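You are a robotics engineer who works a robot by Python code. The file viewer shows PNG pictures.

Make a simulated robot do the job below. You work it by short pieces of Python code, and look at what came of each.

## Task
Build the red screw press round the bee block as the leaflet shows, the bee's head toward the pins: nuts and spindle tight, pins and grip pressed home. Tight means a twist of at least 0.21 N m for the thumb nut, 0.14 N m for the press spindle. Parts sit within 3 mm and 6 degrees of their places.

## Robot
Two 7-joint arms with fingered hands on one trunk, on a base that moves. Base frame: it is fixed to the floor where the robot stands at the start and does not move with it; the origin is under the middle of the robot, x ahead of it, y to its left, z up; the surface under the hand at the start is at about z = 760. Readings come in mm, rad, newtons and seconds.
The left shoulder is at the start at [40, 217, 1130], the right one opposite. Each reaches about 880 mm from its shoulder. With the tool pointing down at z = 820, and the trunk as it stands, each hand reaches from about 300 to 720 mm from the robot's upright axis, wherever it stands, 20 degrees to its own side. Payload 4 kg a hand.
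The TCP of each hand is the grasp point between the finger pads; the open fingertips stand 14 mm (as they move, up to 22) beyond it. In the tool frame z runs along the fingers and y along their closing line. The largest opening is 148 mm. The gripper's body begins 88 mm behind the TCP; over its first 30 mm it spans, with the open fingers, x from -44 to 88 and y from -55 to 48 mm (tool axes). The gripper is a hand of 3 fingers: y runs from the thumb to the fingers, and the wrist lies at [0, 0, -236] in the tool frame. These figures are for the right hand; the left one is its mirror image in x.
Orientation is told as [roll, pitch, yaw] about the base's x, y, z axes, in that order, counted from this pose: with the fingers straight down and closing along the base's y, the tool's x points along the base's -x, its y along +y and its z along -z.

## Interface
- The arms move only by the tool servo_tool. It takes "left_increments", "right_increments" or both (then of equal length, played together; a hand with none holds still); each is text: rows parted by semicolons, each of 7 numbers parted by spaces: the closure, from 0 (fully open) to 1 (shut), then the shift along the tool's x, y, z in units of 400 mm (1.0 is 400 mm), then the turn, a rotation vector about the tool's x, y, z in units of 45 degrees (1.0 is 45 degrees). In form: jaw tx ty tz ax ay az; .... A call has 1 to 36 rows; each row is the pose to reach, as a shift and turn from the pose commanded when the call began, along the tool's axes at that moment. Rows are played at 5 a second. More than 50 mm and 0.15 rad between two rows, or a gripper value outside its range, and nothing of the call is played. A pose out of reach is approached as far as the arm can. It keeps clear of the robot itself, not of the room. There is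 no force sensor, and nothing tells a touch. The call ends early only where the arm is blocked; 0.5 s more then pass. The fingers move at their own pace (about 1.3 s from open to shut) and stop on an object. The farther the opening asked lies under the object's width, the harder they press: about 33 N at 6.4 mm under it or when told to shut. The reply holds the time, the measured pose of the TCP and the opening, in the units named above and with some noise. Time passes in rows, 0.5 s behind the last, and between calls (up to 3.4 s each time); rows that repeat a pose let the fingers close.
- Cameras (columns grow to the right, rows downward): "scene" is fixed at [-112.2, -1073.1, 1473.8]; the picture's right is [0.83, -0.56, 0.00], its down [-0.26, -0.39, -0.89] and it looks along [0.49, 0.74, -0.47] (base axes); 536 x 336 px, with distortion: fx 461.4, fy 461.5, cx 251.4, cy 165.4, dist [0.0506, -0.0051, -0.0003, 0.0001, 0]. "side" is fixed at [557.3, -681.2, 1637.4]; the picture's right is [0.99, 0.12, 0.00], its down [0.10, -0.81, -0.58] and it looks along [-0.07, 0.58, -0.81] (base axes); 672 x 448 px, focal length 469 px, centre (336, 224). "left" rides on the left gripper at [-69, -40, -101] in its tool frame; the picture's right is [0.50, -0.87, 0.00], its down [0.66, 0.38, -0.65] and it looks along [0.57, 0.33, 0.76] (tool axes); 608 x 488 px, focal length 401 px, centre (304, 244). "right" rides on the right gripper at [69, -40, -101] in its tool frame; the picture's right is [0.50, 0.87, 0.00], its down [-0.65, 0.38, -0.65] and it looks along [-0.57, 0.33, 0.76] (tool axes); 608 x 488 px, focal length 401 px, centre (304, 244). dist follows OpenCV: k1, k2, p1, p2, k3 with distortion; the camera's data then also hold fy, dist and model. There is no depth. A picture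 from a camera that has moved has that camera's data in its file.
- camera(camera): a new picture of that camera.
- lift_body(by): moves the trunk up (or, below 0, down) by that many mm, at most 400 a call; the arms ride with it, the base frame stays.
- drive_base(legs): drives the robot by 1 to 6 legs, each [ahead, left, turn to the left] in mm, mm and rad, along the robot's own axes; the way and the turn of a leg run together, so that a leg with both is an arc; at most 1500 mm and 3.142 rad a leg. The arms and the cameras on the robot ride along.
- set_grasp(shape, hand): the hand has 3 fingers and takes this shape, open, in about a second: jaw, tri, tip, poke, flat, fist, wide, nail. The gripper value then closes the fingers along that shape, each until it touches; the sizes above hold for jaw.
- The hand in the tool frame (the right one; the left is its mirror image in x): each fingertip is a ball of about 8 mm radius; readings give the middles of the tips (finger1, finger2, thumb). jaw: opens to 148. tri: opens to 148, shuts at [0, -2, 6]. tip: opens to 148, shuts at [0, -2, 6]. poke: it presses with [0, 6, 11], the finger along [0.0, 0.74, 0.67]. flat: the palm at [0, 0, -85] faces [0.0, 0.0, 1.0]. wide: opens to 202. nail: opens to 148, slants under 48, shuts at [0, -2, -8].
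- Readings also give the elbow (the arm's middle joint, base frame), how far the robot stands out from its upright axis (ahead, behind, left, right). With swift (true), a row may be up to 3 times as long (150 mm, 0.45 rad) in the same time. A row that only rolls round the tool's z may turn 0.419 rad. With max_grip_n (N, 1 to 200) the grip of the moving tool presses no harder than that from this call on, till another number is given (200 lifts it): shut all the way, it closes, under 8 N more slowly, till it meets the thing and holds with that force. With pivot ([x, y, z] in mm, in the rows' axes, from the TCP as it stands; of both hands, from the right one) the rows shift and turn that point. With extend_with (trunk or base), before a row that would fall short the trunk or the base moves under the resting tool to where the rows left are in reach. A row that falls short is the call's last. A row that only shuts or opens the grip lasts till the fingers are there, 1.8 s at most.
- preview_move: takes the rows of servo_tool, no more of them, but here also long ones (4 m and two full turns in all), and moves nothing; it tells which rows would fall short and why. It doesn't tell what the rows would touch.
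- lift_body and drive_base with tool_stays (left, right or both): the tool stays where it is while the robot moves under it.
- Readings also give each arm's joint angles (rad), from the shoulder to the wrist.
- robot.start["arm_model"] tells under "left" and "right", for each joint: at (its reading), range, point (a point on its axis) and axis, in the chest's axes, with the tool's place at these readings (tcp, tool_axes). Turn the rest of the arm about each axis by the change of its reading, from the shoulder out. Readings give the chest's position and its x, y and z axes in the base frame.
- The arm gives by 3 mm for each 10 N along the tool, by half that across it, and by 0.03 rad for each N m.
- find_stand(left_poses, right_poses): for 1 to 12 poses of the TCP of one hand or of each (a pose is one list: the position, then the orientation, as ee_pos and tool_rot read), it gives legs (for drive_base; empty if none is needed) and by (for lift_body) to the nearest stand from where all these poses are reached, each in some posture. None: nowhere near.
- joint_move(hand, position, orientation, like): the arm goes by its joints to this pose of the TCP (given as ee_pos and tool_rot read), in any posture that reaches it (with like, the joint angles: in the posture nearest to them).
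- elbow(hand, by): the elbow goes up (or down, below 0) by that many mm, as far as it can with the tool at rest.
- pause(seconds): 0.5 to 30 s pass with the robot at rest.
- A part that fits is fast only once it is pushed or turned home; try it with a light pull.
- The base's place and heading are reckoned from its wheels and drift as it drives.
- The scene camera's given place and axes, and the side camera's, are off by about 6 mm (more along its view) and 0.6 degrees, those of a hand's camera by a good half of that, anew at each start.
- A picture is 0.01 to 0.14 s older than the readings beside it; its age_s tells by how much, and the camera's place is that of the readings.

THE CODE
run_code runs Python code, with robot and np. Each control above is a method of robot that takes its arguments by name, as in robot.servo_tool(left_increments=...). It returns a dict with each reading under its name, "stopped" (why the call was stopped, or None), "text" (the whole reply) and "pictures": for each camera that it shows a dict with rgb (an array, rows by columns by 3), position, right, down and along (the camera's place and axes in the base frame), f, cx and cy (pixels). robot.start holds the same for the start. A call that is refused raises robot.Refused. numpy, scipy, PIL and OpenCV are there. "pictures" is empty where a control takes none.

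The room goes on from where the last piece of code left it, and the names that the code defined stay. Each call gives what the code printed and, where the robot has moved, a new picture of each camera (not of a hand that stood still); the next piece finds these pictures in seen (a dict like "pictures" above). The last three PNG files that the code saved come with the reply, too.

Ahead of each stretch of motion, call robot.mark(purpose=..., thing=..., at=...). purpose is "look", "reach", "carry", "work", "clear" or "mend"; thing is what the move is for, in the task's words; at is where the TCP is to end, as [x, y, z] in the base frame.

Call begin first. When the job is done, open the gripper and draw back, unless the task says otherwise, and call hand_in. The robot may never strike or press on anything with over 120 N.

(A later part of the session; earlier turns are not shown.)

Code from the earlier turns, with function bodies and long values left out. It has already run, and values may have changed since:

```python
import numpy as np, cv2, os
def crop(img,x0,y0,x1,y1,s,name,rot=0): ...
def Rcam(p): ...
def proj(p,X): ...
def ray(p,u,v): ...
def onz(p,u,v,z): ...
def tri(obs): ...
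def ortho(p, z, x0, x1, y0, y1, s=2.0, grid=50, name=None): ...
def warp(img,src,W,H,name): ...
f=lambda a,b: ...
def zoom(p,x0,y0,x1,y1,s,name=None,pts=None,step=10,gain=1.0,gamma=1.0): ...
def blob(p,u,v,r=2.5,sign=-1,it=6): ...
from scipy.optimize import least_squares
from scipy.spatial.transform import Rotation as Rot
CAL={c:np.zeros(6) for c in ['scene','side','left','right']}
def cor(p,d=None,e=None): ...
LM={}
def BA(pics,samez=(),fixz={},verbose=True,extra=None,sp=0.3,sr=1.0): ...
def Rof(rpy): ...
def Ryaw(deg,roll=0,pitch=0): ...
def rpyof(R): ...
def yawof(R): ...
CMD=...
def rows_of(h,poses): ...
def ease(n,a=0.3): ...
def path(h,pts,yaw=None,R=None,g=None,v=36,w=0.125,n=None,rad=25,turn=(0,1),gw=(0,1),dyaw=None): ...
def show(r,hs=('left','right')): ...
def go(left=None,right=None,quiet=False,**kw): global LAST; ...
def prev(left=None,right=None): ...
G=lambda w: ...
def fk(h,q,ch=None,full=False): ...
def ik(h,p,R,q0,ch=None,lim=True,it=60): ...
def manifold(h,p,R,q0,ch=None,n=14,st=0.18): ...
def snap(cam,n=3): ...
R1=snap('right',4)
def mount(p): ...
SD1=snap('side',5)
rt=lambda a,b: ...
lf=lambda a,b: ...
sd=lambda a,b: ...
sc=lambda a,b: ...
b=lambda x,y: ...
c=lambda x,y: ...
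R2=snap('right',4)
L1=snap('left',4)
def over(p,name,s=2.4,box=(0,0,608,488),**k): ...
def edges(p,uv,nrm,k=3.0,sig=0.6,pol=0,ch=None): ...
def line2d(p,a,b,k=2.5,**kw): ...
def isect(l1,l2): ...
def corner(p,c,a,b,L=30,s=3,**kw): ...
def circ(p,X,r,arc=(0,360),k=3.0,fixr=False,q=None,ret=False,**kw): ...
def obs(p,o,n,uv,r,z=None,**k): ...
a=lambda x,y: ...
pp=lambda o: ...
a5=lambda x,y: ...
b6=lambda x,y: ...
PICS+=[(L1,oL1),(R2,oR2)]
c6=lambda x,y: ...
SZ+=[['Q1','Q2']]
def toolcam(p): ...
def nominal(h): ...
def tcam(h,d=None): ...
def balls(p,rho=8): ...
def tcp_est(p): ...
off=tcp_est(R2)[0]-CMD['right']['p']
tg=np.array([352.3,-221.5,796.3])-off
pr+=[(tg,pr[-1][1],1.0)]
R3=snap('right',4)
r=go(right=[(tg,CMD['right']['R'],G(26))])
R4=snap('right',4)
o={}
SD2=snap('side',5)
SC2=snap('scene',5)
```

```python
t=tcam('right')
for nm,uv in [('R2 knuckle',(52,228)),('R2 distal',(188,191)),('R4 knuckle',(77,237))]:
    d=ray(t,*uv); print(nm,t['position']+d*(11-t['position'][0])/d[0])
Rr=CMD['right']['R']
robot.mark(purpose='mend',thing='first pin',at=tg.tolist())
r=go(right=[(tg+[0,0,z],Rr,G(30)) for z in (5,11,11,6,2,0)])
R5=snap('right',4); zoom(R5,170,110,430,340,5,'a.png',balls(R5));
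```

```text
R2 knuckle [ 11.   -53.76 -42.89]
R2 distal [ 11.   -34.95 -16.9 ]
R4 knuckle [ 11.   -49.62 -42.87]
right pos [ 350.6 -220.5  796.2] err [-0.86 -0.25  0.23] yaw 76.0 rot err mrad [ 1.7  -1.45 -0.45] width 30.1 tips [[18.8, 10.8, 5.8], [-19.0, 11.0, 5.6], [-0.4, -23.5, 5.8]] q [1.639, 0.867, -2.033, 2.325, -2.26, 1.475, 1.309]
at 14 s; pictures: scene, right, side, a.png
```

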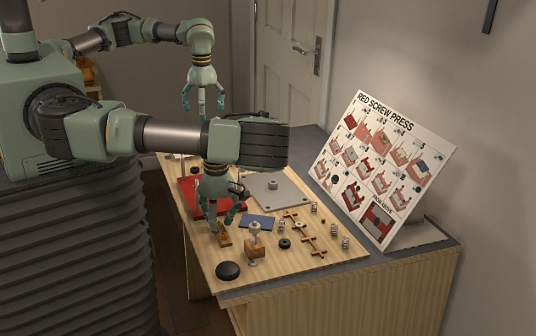

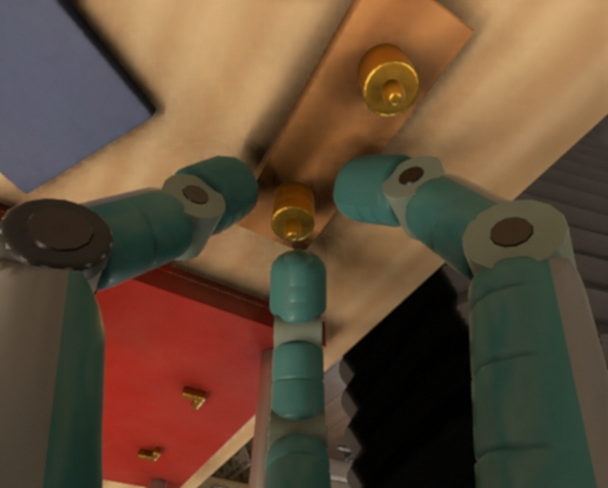

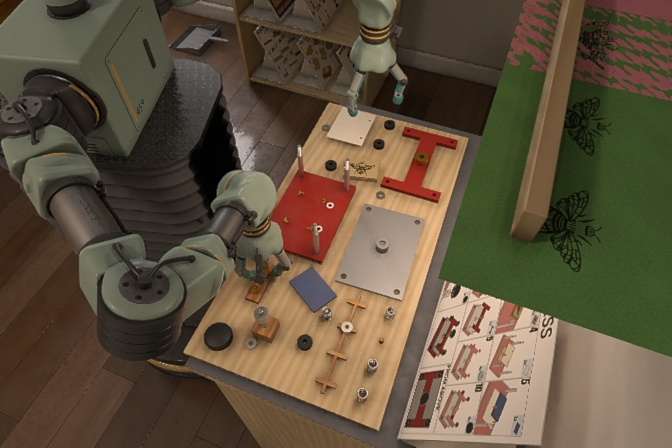

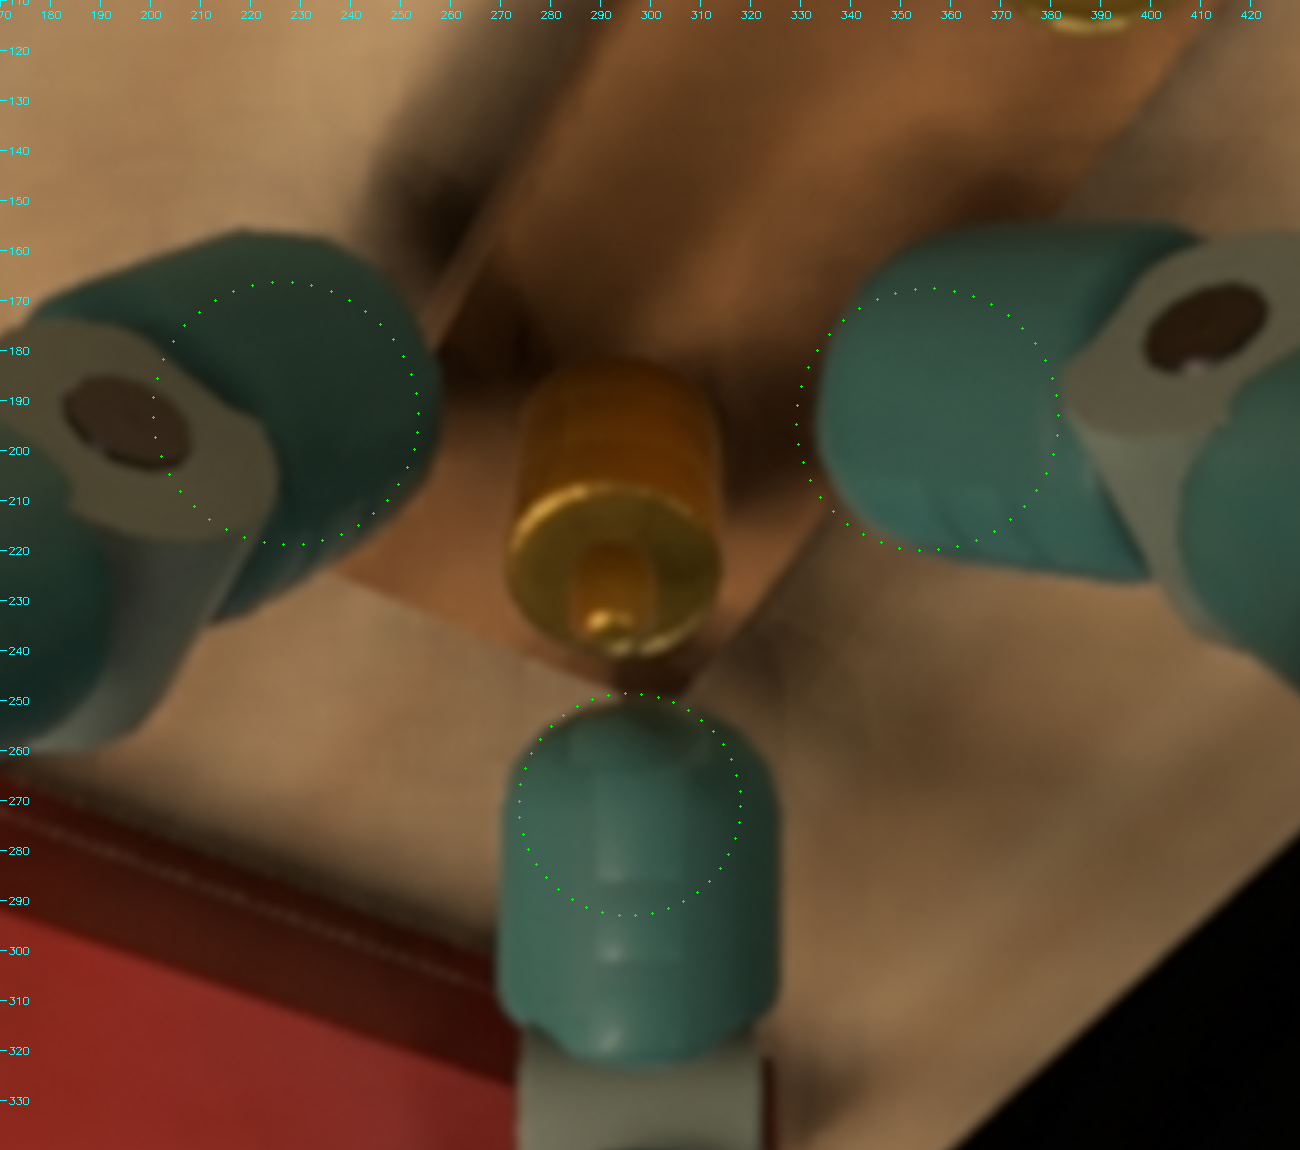

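```python
def ideal_tips(r,z=5.9): return np.array([[r*.866,r*.5,z],[-r*.866,r*.5,z],[0,-r,z]])
def ballext(q,c,rho=8):
    d=c-q['position']; L=np.linalg.norm(d); d=d/L; e1=np.cross(d,[0,0,1]); e1/=np.linalg.norm(e1); e2=np.cross(d,e1); t=np.linspace(0,6.283,181)[:,None]
    uv=proj(q,c+rho*(np.cos(t)*e1+np.sin(t)*e2)); return uv[:,0].min(),uv[:,0].max(),uv[:,1].min(),uv[:,1].max(),uv[:,0].mean()
# hand, tip radius, inner edge of left finger, inner edge of right finger, middle finger's u, its top edge v
FING=[('right',22.4,258.3,333.3,297.8,250.5),('right',82.2,56.5,533,299,346.7),('right',24.2,251,341.2,298,255),('left',60.1,149.3,465.3,305,306.5)]
def fingres(C,X):
    out=[]
    for h,r_,ul,ur,um,vt in FING:
        q=tcam(h,C[h]); T=ideal_tips(r_); E=sorted([ballext(q,c) for c in T],key=lambda e:e[4])
        out+=[((E[0][1]+E[2][0])/2-(ul+ur)/2)/0.8,((E[2][0]-E[0][1])-(ur-ul))/3.0,(E[1][4]-um)/0.8,(E[1][2]-vt)/2.5]
    return np.array(out)
o={}
obs(R5,o,'Q2',(389,91),7,arc=(60,300),k=4); obs(R5,o,'Q1',(293.1,223.7),7,arc=(60,300),k=2)
PICS.append((R5,{'Q2':o['Q2']})); oR5=o
names=BA(PICS,SZ,sp=0.6,sr=1.3,extra=fingres); print(fingres(CAL,None))
def inhand(p,uv,z):
    t=tcam(p['cam']); return onz(t,*uv,z)
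t5,Rt=tcp_est(R5); print(t5,LM['Q1'],LM['Q2']); 
zt=t5[2]-LM['Q1'][2]; print(zt,inhand(R5,o['Q1'],zt),Rt@inhand(R5,o['Q1'],zt))
```

```text
Q2 [ 340.63 -271.13  792.62] 6.82 0.19
Q1 [ 353.19 -223.53  792.66] 6.91 0.16
scene [-2.61 -0.59 -1.66  5.56  2.17  5.57] +- [2.45 2.26 2.83 1.65 1.8  2.09]
side [-0.55  2.49 -1.22  5.01  1.7   0.18] +- [2.28 2.2  1.9  2.07 2.2  1.82]
left [-0.76  1.13  0.1   2.37 -0.48  6.4 ] +- [0.33 0.78 0.9  1.68 1.74 1.7 ]
right [ 2.34 -2.31  2.7  -2.72 -0.84 -1.14] +- [0.23 0.53 0.63 1.34 1.39 1.45]
0 scene 33 rms 0.18  []
1 side 41 rms 0.24  []
2 right 35 rms 0.34 [ 0.75  0.43  0.19 -0.52 -0.21 -0.13] []
3 left 11 rms 0.34 [ 0.26  0.26 -0.83 -0.21 -0.21  0.84] []
4 right 24 rms 0.31 [ 0.    0.09  0.19 -0.65 -0.72  0.24] []
5 left 31 rms 0.24 [ 0.16 -0.08  0.17  0.47 -0.13 -0.33] []
6 right 7 rms 0.24 [ 0.07 -0.84  0.17  0.95  0.3  -0.03] []
7 right 1 rms 0.02 [ 0.2   0.05 -0.03  0.02 -0.1  -0.04] []
[ 0.41 -0.24 -0.45  0.03  0.06  1.21 -0.12  0.32 -0.01 -1.8  -0.63 -0.3  -0.35 -2.44  0.06 -0.28]
[ 351.96 -222.26  795.31] [ 352.57 -221.48  791.53] [ 340.83 -270.96  791.49]
3.780413593103276 [ 0.51 -1.62  3.78] [ 1.46 -0.88 -3.78]
at 14 s; pictures: none, as the robot has not moved
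```

```python
tg=CMD['right']['p']+[0.8,0.2,-0.8]
robot.mark(purpose='reach',thing='first pin',at=tg.tolist())
r=go(right=[(tg,Rr,G(30)),(tg,Rr,1.0)],max_grip_n=15)
R6=snap('right',4); zoom(R6,170,110,430,340,5,'a.png',balls(R6));
```

```text
right pos [ 352.2 -220.4  795.9] err [-0.06 -0.35  0.73] yaw 76.0 rot err mrad [ 2.18  0.49 -0.45] width 11.4 tips [[11.1, 7.3, 4.9], [-8.8, 5.4, 4.0], [-0.2, -13.4, 5.2]] q [1.634, 0.864, -2.033, 2.321, -2.262, 1.473, 1.311]
at 16 s; pictures: scene, right, side, a.png
```

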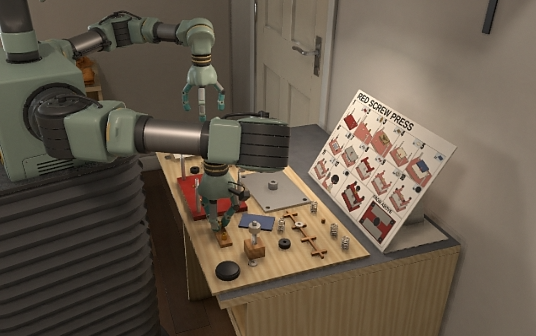

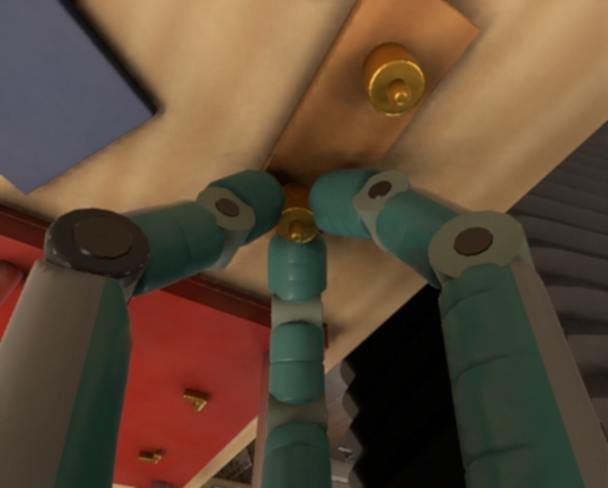

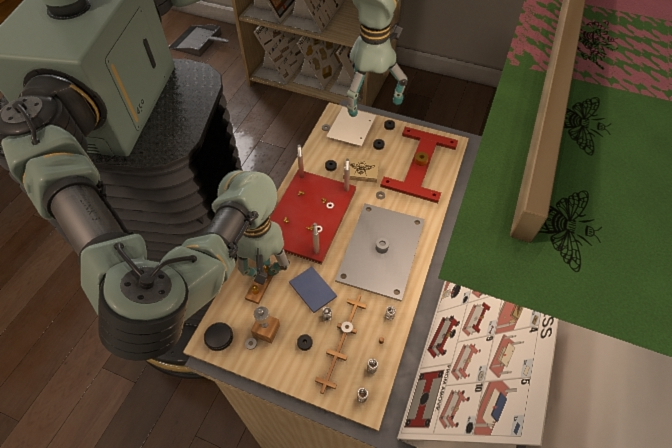

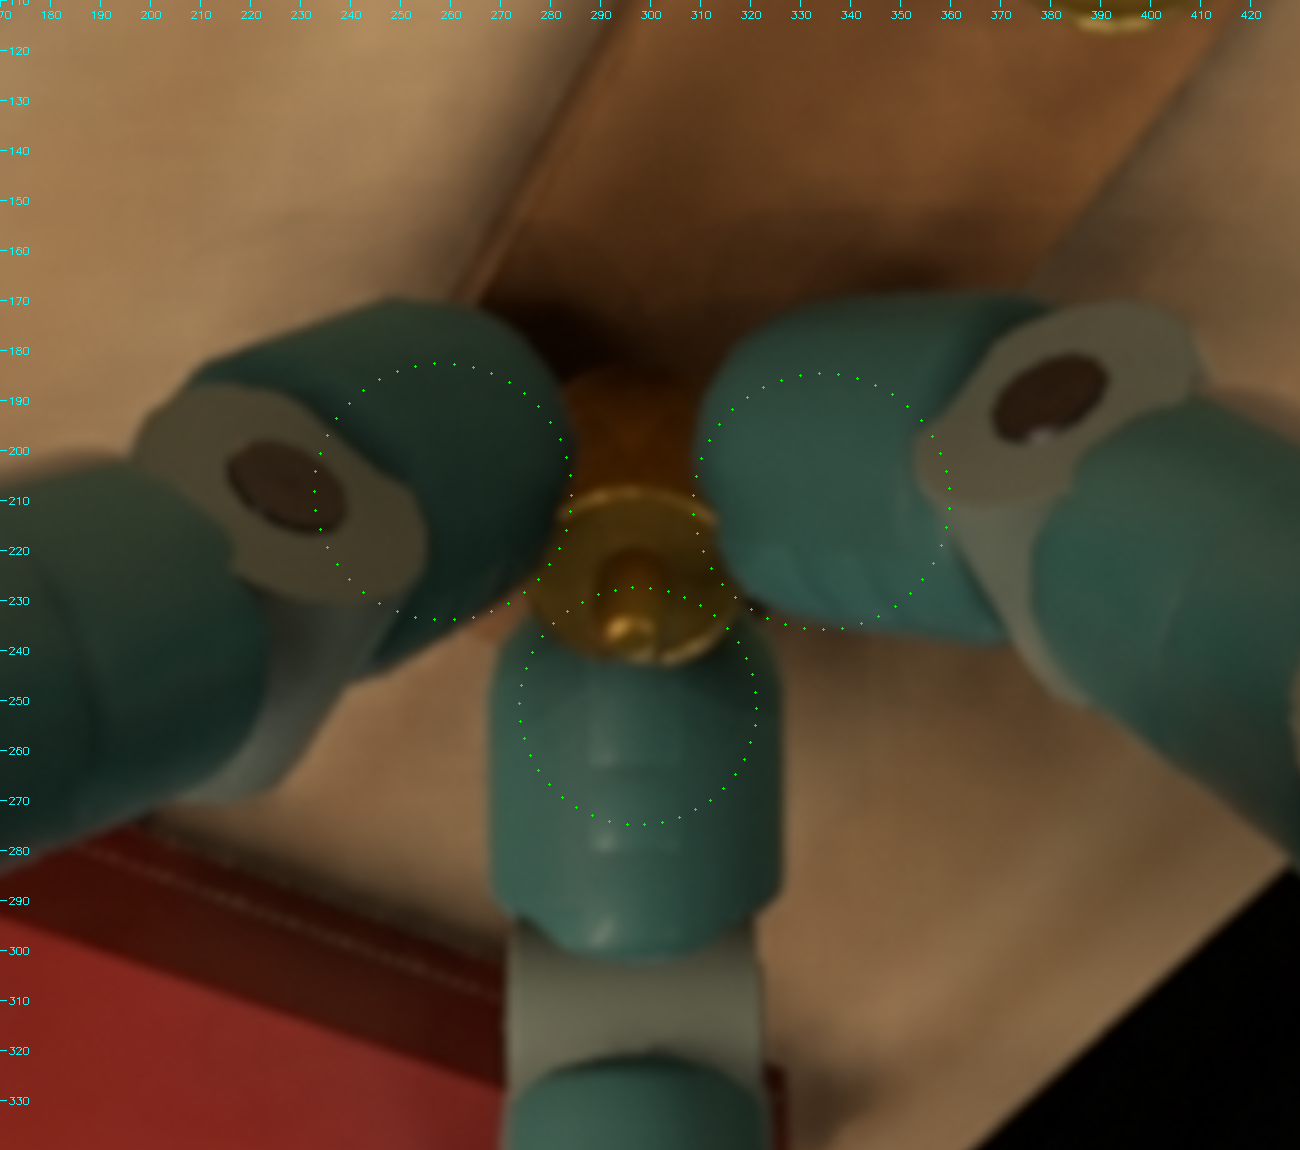

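```python
p0=CMD['right']['p']; W=LM['W1']
robot.mark(purpose='carry',thing='first pin',at=[W[0],W[1],801])
pr=path('right',[[p0[0],p0[1],932],[W[0],W[1],932],[W[0],W[1],822]],rad=45,v=34)
print(len(pr)); r=go(right=pr)
R7=snap('right',4); zoom(R7,170,110,430,340,5,'a.png',balls(R7)); over(R7,'b.png')
L2=snap('left',4); zoom(L2,250,240,480,440,6,'c.png');
```

```text
17
right pos [464.2 -35.6 820.9] err [ 1.51  2.31 -1.1 ] yaw 76.0 rot err mrad [-0.24 -0.97 -0.45] width 11.1 tips [[11.2, 7.2, 6.9], [-8.8, 5.4, 4.0], [-0.2, -13.4, 5.2]] q [1.634, 0.297, -1.888, 1.761, -2.009, 1.501, 1.262]
at 20 s; pictures: scene, right, side, a.png, b.png, c.png
```

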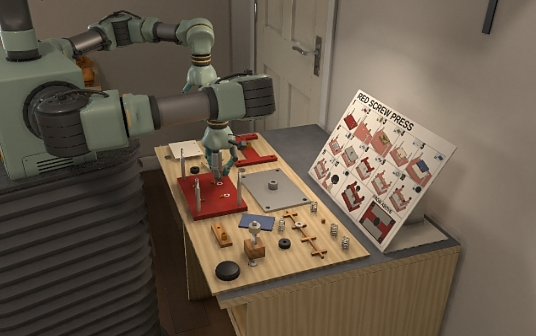

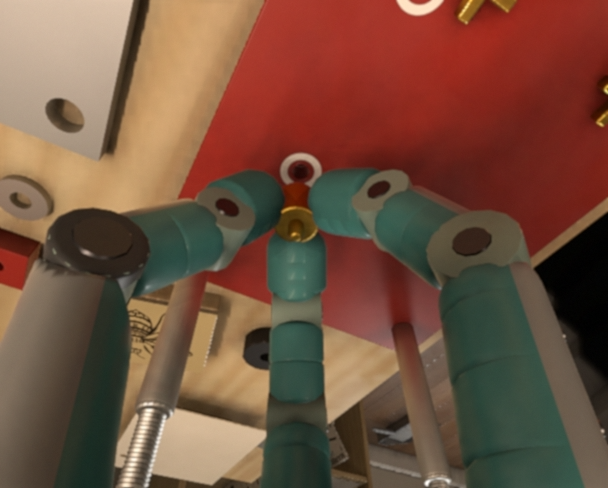

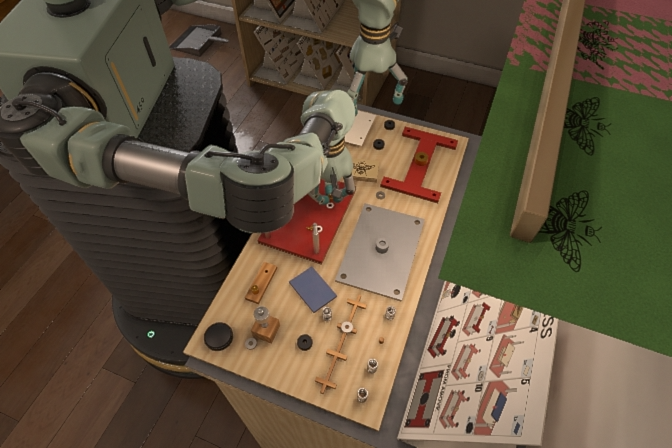

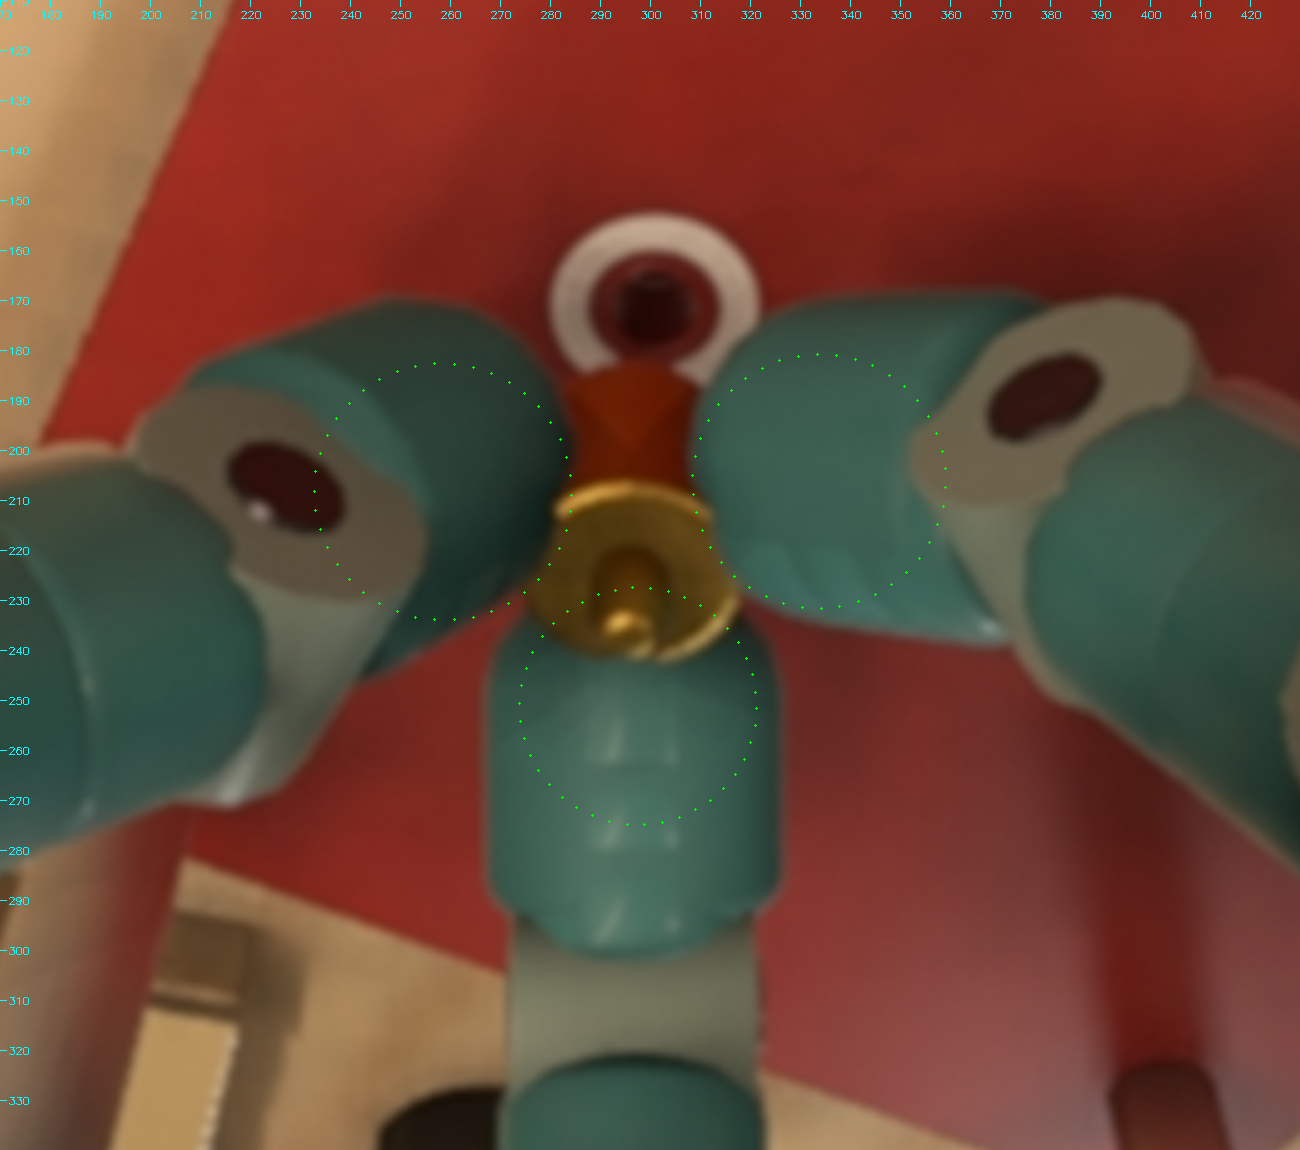

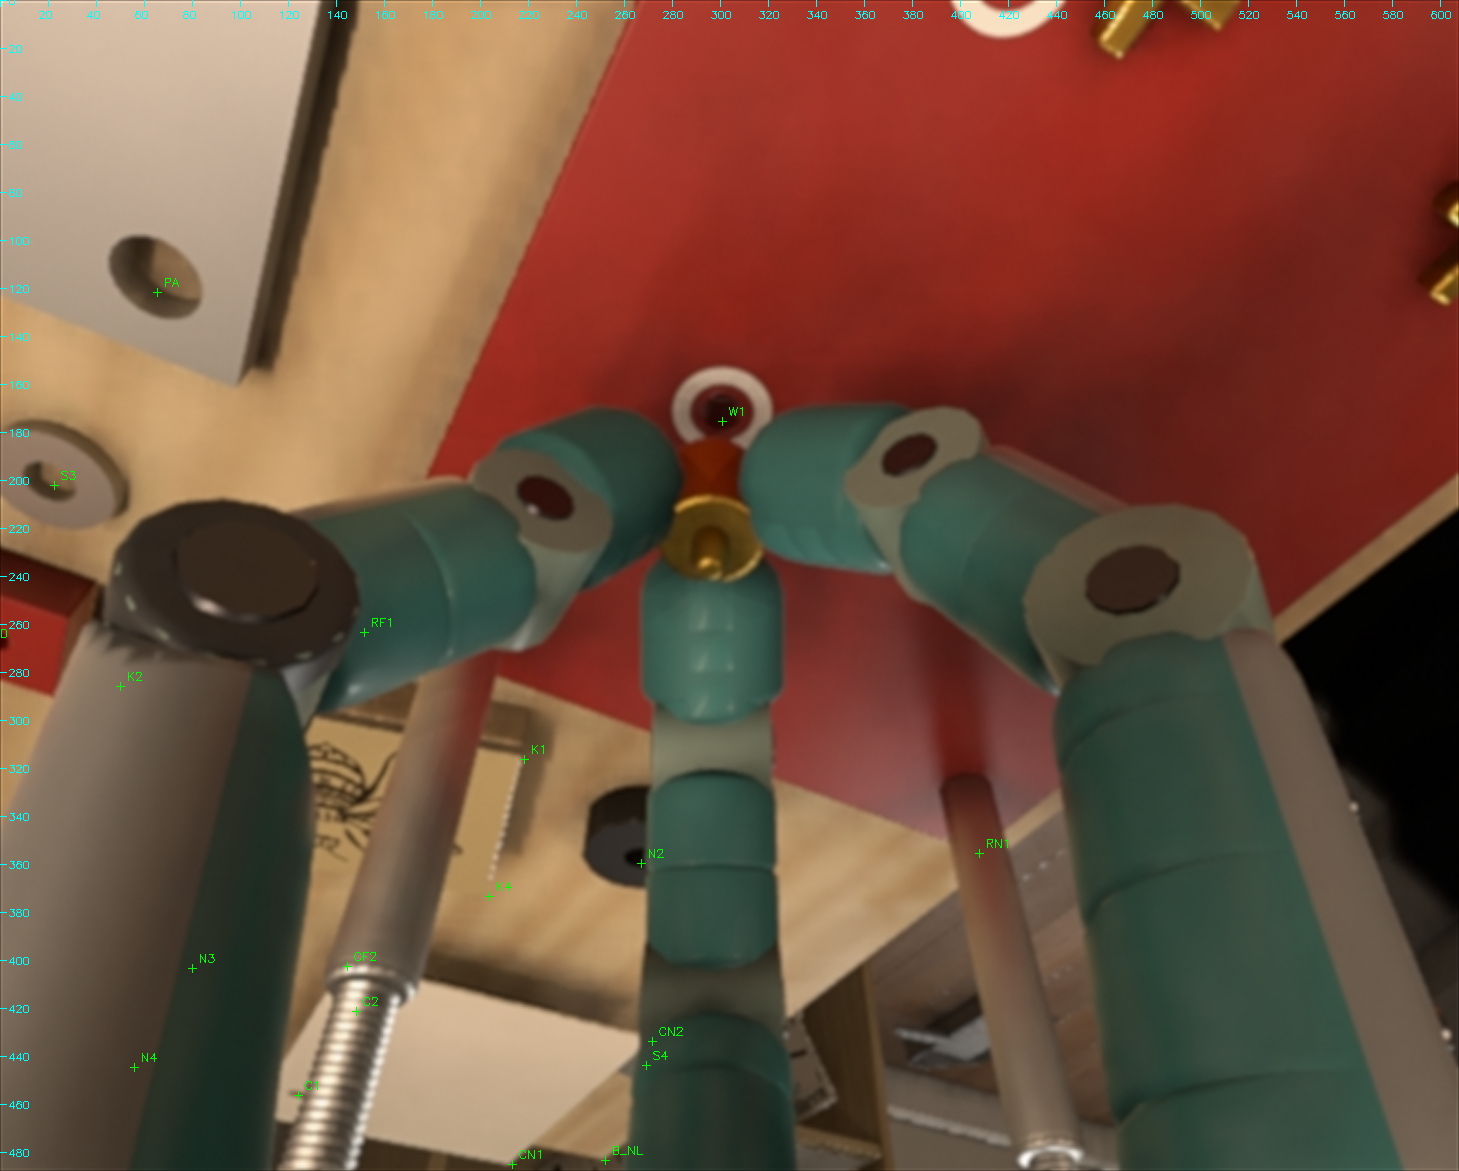

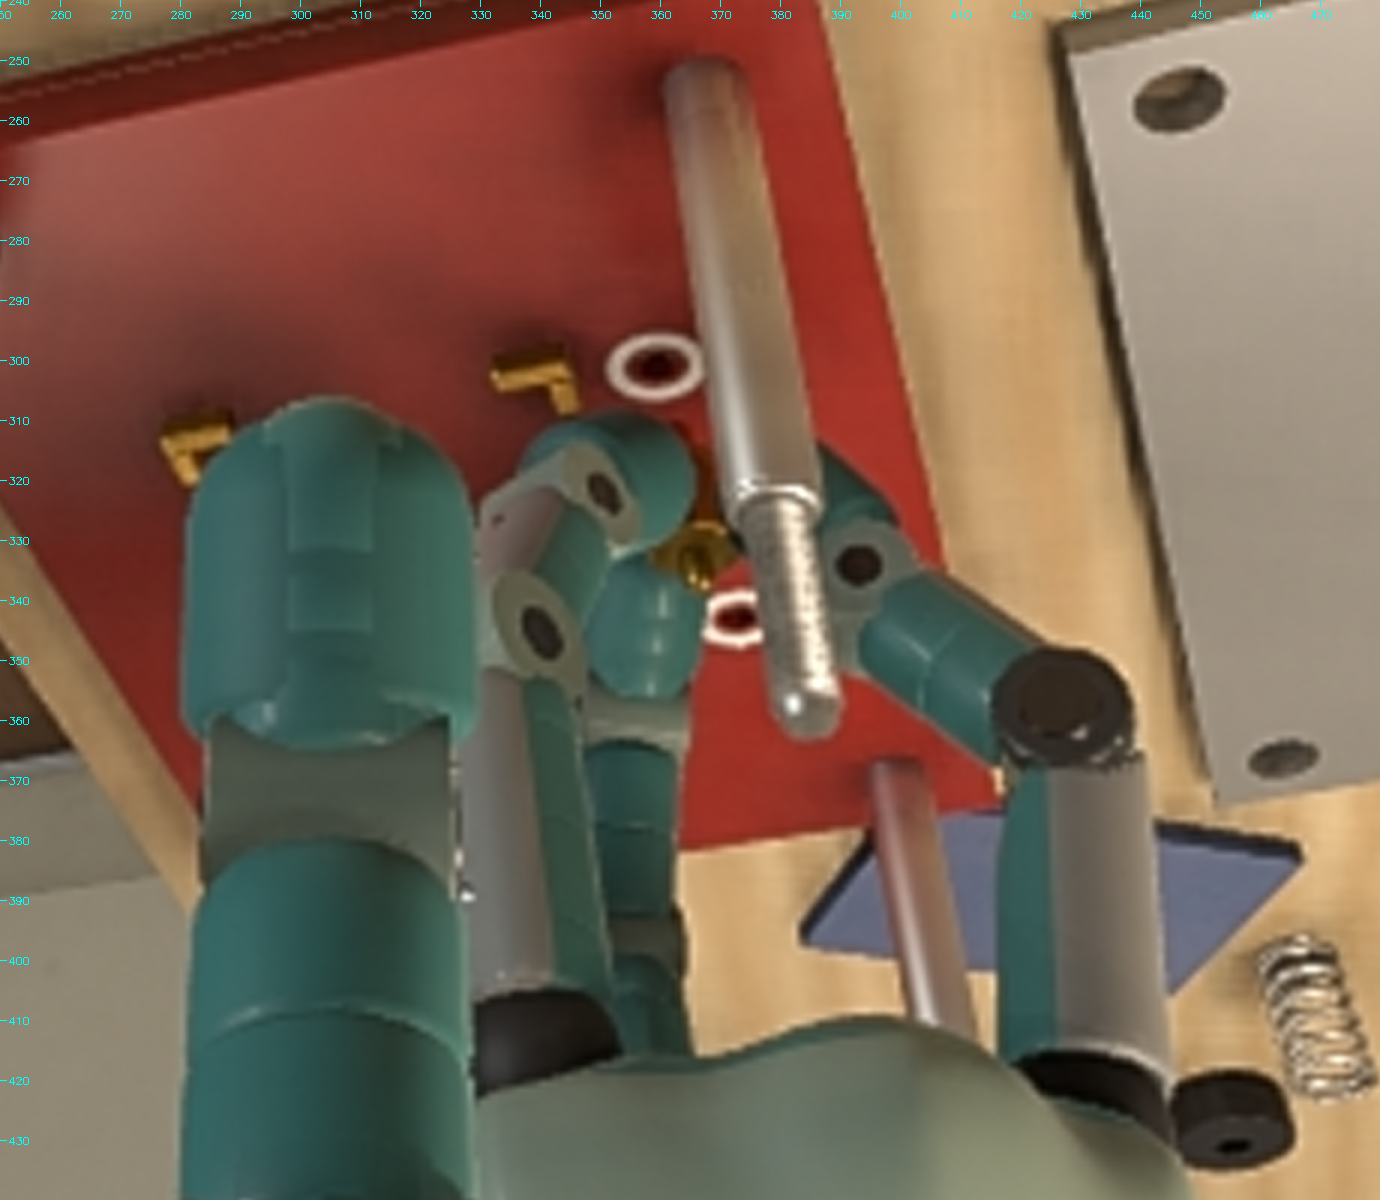

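```python
a=lambda x,y:(x/2.4,y/2.4); o={}
obs(R7,o,'W1',a(722,411),8,arc=(-120,120),pol=-1,k=2); obs(R7,o,'PA',a(156,277),6.6); obs(R7,o,'S3',a(55,478),11.1,arc=(100,300),fixr=True,k=4)
o['K1']=(170+238/5,110+1023/5,0.8); o['N2']=(*a(637,858),1.0)
obs(R7,o,'W2',a(1005,-22),8,arc=(130,230),fixr=True,pol=-1,k=6); o['W2']=(*o['W2'],1.0)
PICS.append((R7,o)); oR7=o
names=BA(PICS,SZ,sp=0.7,sr=1.3,extra=fingres)
t7,Rt=tcp_est(R7); print('tcp',t7,t7-CMD['right']['p'],Rot.from_matrix(Rt@CMD['right']['R'].T).as_rotvec()*1000,'W1',LM['W1'])
for z in (2,3,4,5):
    c=circ(R7,onz(cor(R7),296.3,224.3,t7[2]-z),7,arc=[(-35,35),(110,250)],k=2); print(z,c,Rt.T@(c[0]-t7))
L2['e']=L1['e']+0; L2['position']=L1['position']
for k in ['right','down','along']: L2[k]=L1[k]
print(tri([(cor(R7),*c[2]),(cor(L2),250+695/6,240+553/6)]), tri([(cor(R7),170+630/5,110+637/5),(cor(L2),250+700/6,240+580/6)]))
```

```text
W1 [463.12 -39.49 784.65] 7.93 0.06
PA [550.82 -34.14 777.51] 6.54 0.07
S3 [575.69  15.16 772.5 ] 11.1 0.09
W2 [ 446.44 -107.53  784.6 ] 8.0 0.03
scene [-2.65 -0.57 -0.99  5.61  2.05  5.09] +- [2.46 2.26 2.84 1.64 1.81 2.08]
side [-0.61  2.71 -0.84  4.91  1.64 -0.26] +- [2.28 2.21 1.93 2.06 2.19 1.84]
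left [-0.71  1.12  0.37  2.34 -0.24  6.18] +- [0.33 0.77 0.92 1.65 1.76 1.7 ]
right [ 2.35 -2.17  2.88 -2.65 -0.67 -1.36] +- [0.23 0.53 0.65 1.29 1.4  1.45]
0 scene 33 rms 0.17  []
1 side 41 rms 0.24  []
2 right 35 rms 0.35 [ 0.82  0.31  0.2  -0.81 -0.08 -0.18] []
3 left 11 rms 0.33 [ 0.36  0.18 -1.16 -0.38 -0.25  0.79] []
4 right 24 rms 0.31 [ 0.   -0.14  0.11 -0.6  -0.53  0.14] []
5 left 31 rms 0.24 [ 0.39  0.03  0.24  0.63 -0.13 -0.33] []
6 right 7 rms 0.23 [ 0.05 -1.03  0.09  1.07  0.43 -0.08] []
7 right 1 rms 0.02 [ 0.19 -0.1  -0.08 -0.05 -0.07 -0.02] []
8 right 6 rms 0.42 [ 0.05  0.95  0.54  0.33 -0.31  0.12] []
tcp [463.72 -37.2  821.8 ] [ 1.03  0.71 -0.2 ] [-0.19  0.14  1.  ] W1 [462.67 -38.14 784.73]
2 (array([464.28, -39.31, 819.8 ]), 7.19, (np.float64(296.4261464831583), np.float64(225.26061856251593)), 0.18) [ 1.9  -1.06  2.  ]
3 (array([464.09, -38.54, 818.8 ]), 7.27, (np.float64(296.4180176885137), np.float64(225.2721707131805)), 0.18) [ 1.21 -0.68  3.  ]
4 (array([463.89, -37.79, 817.8 ]), 7.34, (np.float64(296.4207112071236), np.float64(225.26150339599803)), 0.18) [ 0.52 -0.31  4.  ]
5 (array([463.7 , -37.03, 816.8 ]), 7.41, (np.float64(296.4083971396258), np.float64(225.26674110779098)), 0.18) [-0.17  0.05  5.  ]
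(array([464.44, -40.04, 820.8 ]), [array([0.1, 0.1]), array([ 0., -0.])]) (array([464.6 , -39.59, 826.02]), [array([-0.6, -0.3]), array([-0.2,  0.1])])
at 20 s; pictures: none, as the robot has not moved
```

```python
p0=CMD['right']['p'].copy(); d=np.array([LM['W1'][0]-464.3,LM['W1'][1]+39.5,0]); print(d)
robot.mark(purpose='carry',thing='first pin',at=(p0+d+[0,0,-19]).tolist())
r=go(right=[(p0+d+[0,0,-z],Rr,1.0) for z in (3,7,10,13,16,19)])
R8=snap('right',4); zoom(R8,170,110,430,340,5,'a.png')
L2=snap('left',4); zoom(L2,310,270,430,380,10,'c.png');
```

```text
[-1.63  1.36  0.  ]
right pos [462.  -34.7 805.4] err [0.94 1.85 2.4 ] yaw 76.0 rot err mrad [-0.48 -1.94 -0.45] width 11.4 tips [[11.0, 5.5, 4.9], [-8.4, 3.7, 4.9], [-0.2, -13.4, 5.2]] q [1.604, 0.291, -1.901, 1.752, -2.033, 1.482, 1.278]
at 22 s; pictures: scene, right, side, a.png, c.png
```

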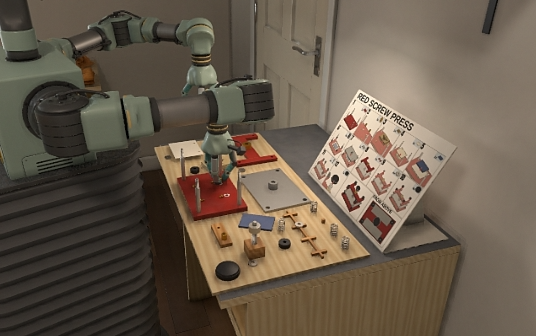

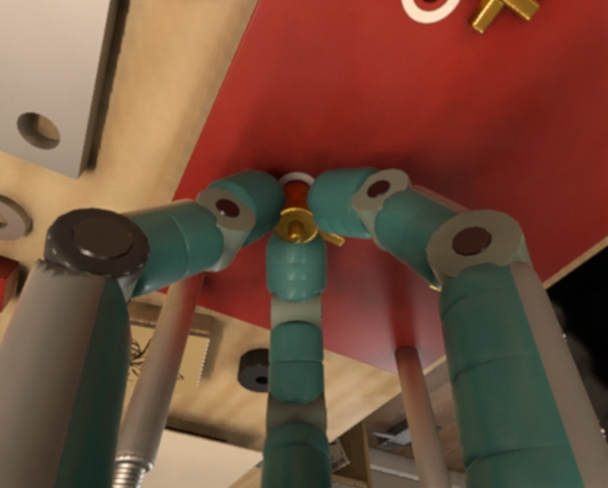

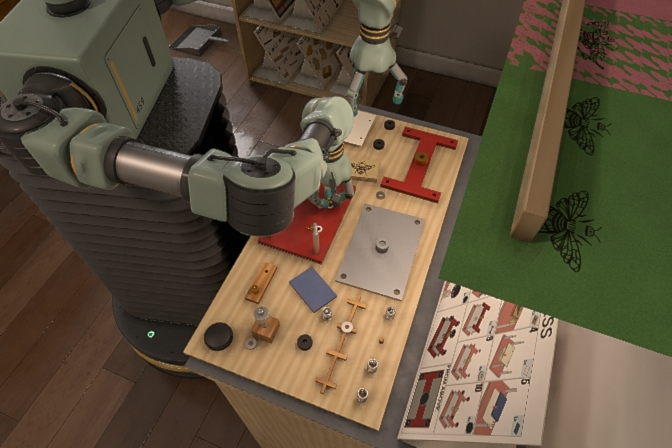

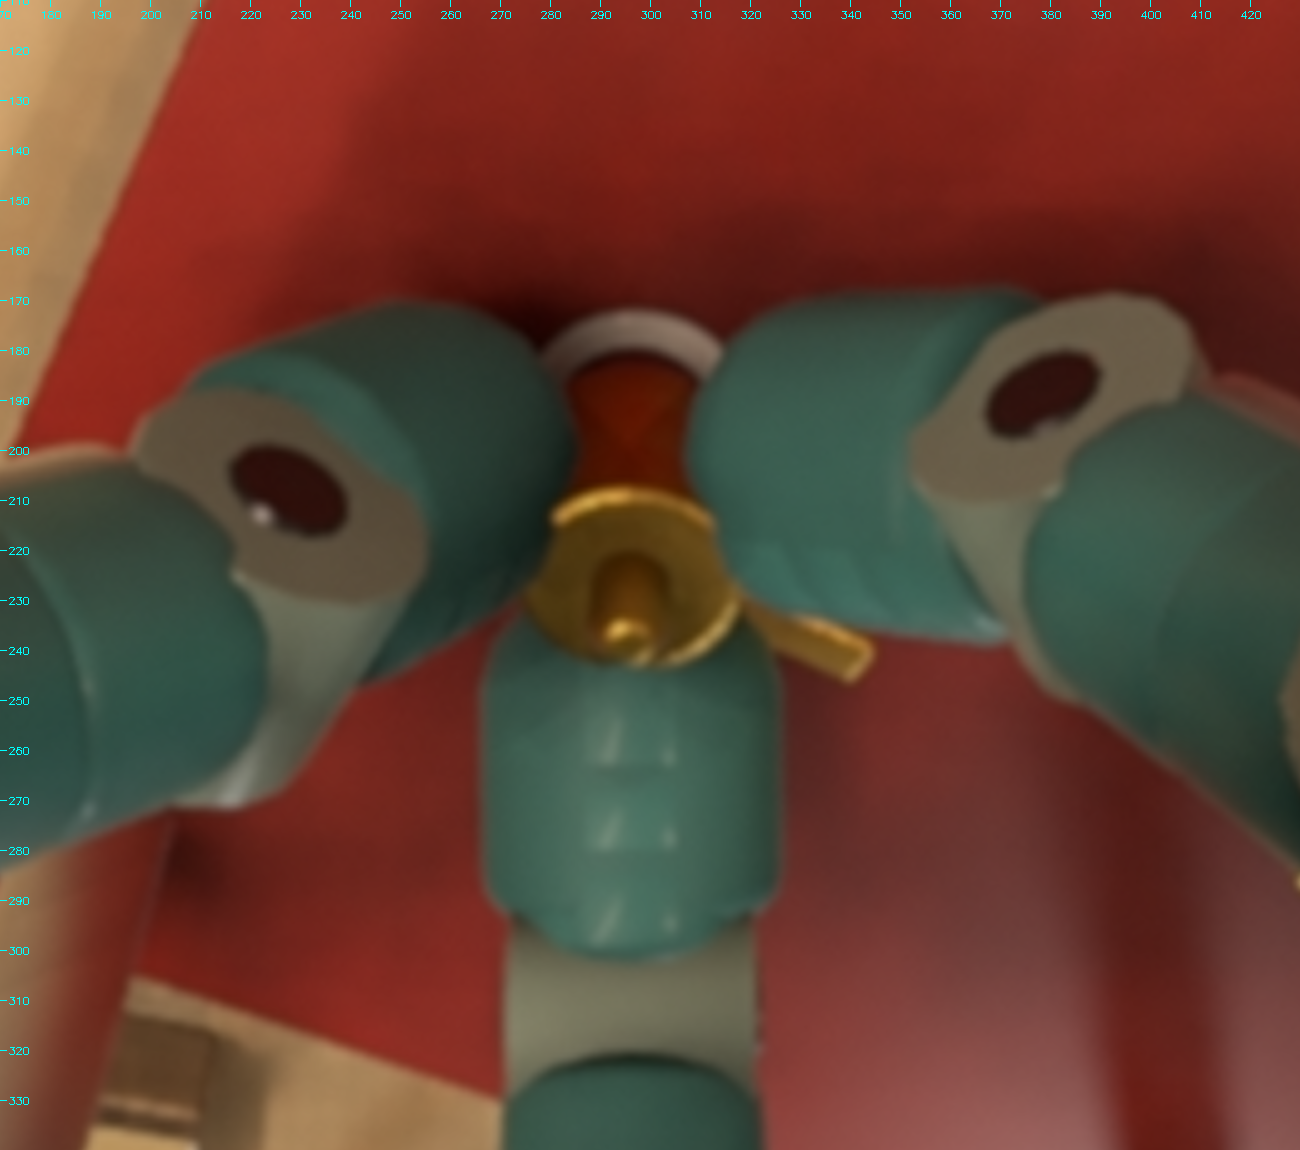

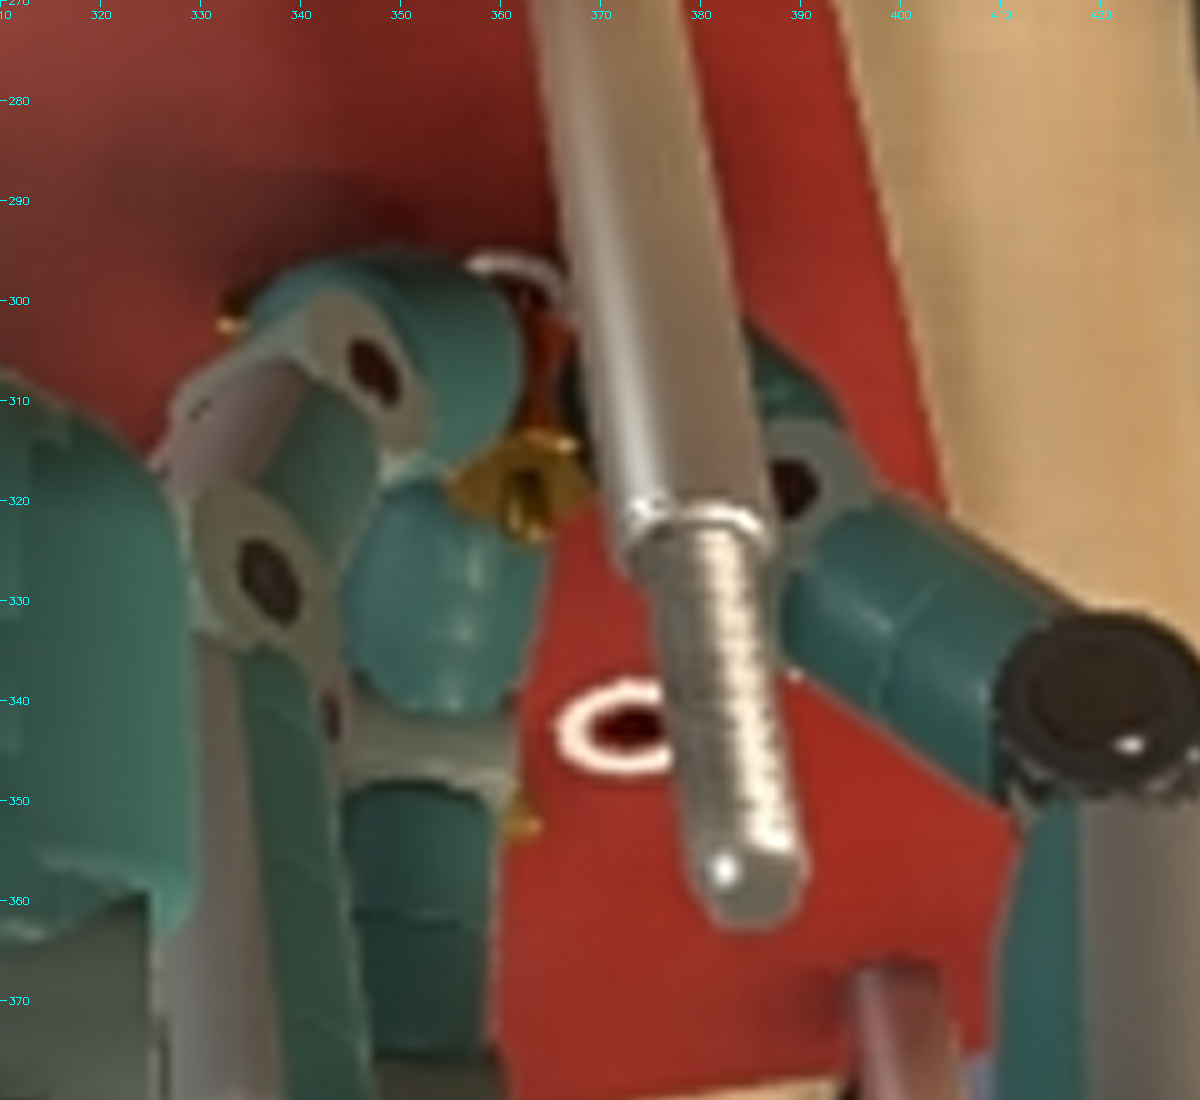

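```python
def pnp(p,o,sp=0.8,sr=1.5,verbose=True):
    ns=[n for n in o if n in LM]; X=np.array([LM[n] for n in ns]); uv=np.array([o[n][:2] for n in ns]); sg=np.array([o[n][2] if len(o[n])>2 else 0.35 for n in ns])
    f=lambda e:np.r_[((proj(cor(p,e=e),X)-uv)/sg[:,None]).ravel(),e/np.array([sp]*3+[sr]*3)]
    s=least_squares(f,np.zeros(6),loss='soft_l1',f_scale=2); p['e']=s.x
    if verbose: print('e',s.x,{n:np.round(a,1).tolist() for n,a in zip(ns,proj(cor(p),X)-uv)})
o={}
obs(R8,o,'W1',(296.6,191.5),7.95,arc=(-50,50),pol=-1,k=2,fixr=True); obs(R8,o,'PA',(39,130),6.55); obs(R8,o,'W2',(430,-3),8,arc=(110,250),fixr=True,pol=-1,k=4)
pnp(R8,o); t8,Rt=tcp_est(R8); print(t8,t8-CMD['right']['p'])
o={}
obs(L2,o,'PA',(446,256.5),6.6); obs(L2,o,'S3',(455.8,202.5),11.1,arc=(60,300));obs(L2,o,'N2',(268.5,208.5),4.1);obs(L2,o,'YD',(462.5,165.5),4.6);obs(L2,o,'C2',(270,54),3)
pnp(L2,o)
c=circ(R8,onz(cor(R8),296.3,225.3,t8[2]-1.5),7,arc=[(-35,35),(110,250)],k=2); print(c)
print(tri([(cor(R8),*c[2]),(cor(L2),310+520/10,270+483/10)]),LM['W1'],proj(cor(L2),LM['W2']))
```

```text
W1 [463.63 -38.11 784.73] 7.95 0.04
PA [551.92 -32.67 777.25] 6.6 0.07
W2 [ 446.85 -106.58  784.68] 8.0 0.06
e [ 0.91  0.23  0.85 -0.1   0.11 -0.15] {'W1': [0.1, -0.4], 'PA': [-0.1, 0.1], 'W2': [0.1, 0.2]}
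[462.13 -36.25 806.1 ] [1.07 0.3  3.1 ]
PA [552.25 -30.4  777.25] 6.53 0.07
S3 [576.56  18.04 772.9 ] 10.97 0.07
N2 [448.77  93.58 781.22] 4.11 0.07
YD [590.19  54.47 781.25] 4.65 0.07
C2 [514.04 187.78 784.21] 2.94 0.05
e [-0.32  1.41  1.07  1.2   0.45 -0.47] {'PA': [-0.0, 0.1], 'S3': [-0.0, 0.0], 'N2': [0.1, -0.2], 'YD': [-0.0, 0.1], 'C2': [-0.0, 0.2]}
(array([462.69, -38.28, 804.6 ]), 7.17, (np.float64(296.3816520138563), np.float64(226.44286901757317)), 0.09)
(array([462.65, -38.9 , 805.51]), [array([0.6, 0.3]), array([ 0.2, -0.1])]) [462.67 -38.14 784.73] [373.26 342.11]
at 22 s; pictures: none, as the robot has not moved
```

```python
p0=CMD['right']['p'].copy()
robot.mark(purpose='work',thing='first pin',at=(p0+[0,0,-5]).tolist())
r=go(right=[(p0+[0,0.2,-z],Rr,1.0) for z in (1.5,3,5)],max_grip_n=25)
R9=snap('right',4); zoom(R9,170,110,430,340,5,'a.png')
L2b=snap('left',4); zoom(L2b,310,270,430,380,10,'c.png');
```

```text
right pos [461.2 -34.6 803.3] err [0.14 1.75 5.3 ] yaw 76.0 rot err mrad [ 0.97 -4.36  0.55] width 12.3 tips [[11.0, 5.5, 4.9], [-8.0, 4.2, 4.4], [-0.4, -12.0, 4.0]] q [1.597, 0.291, -1.902, 1.752, -2.04, 1.477, 1.281]
at 23 s; pictures: scene, right, side, a.png, c.png
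```

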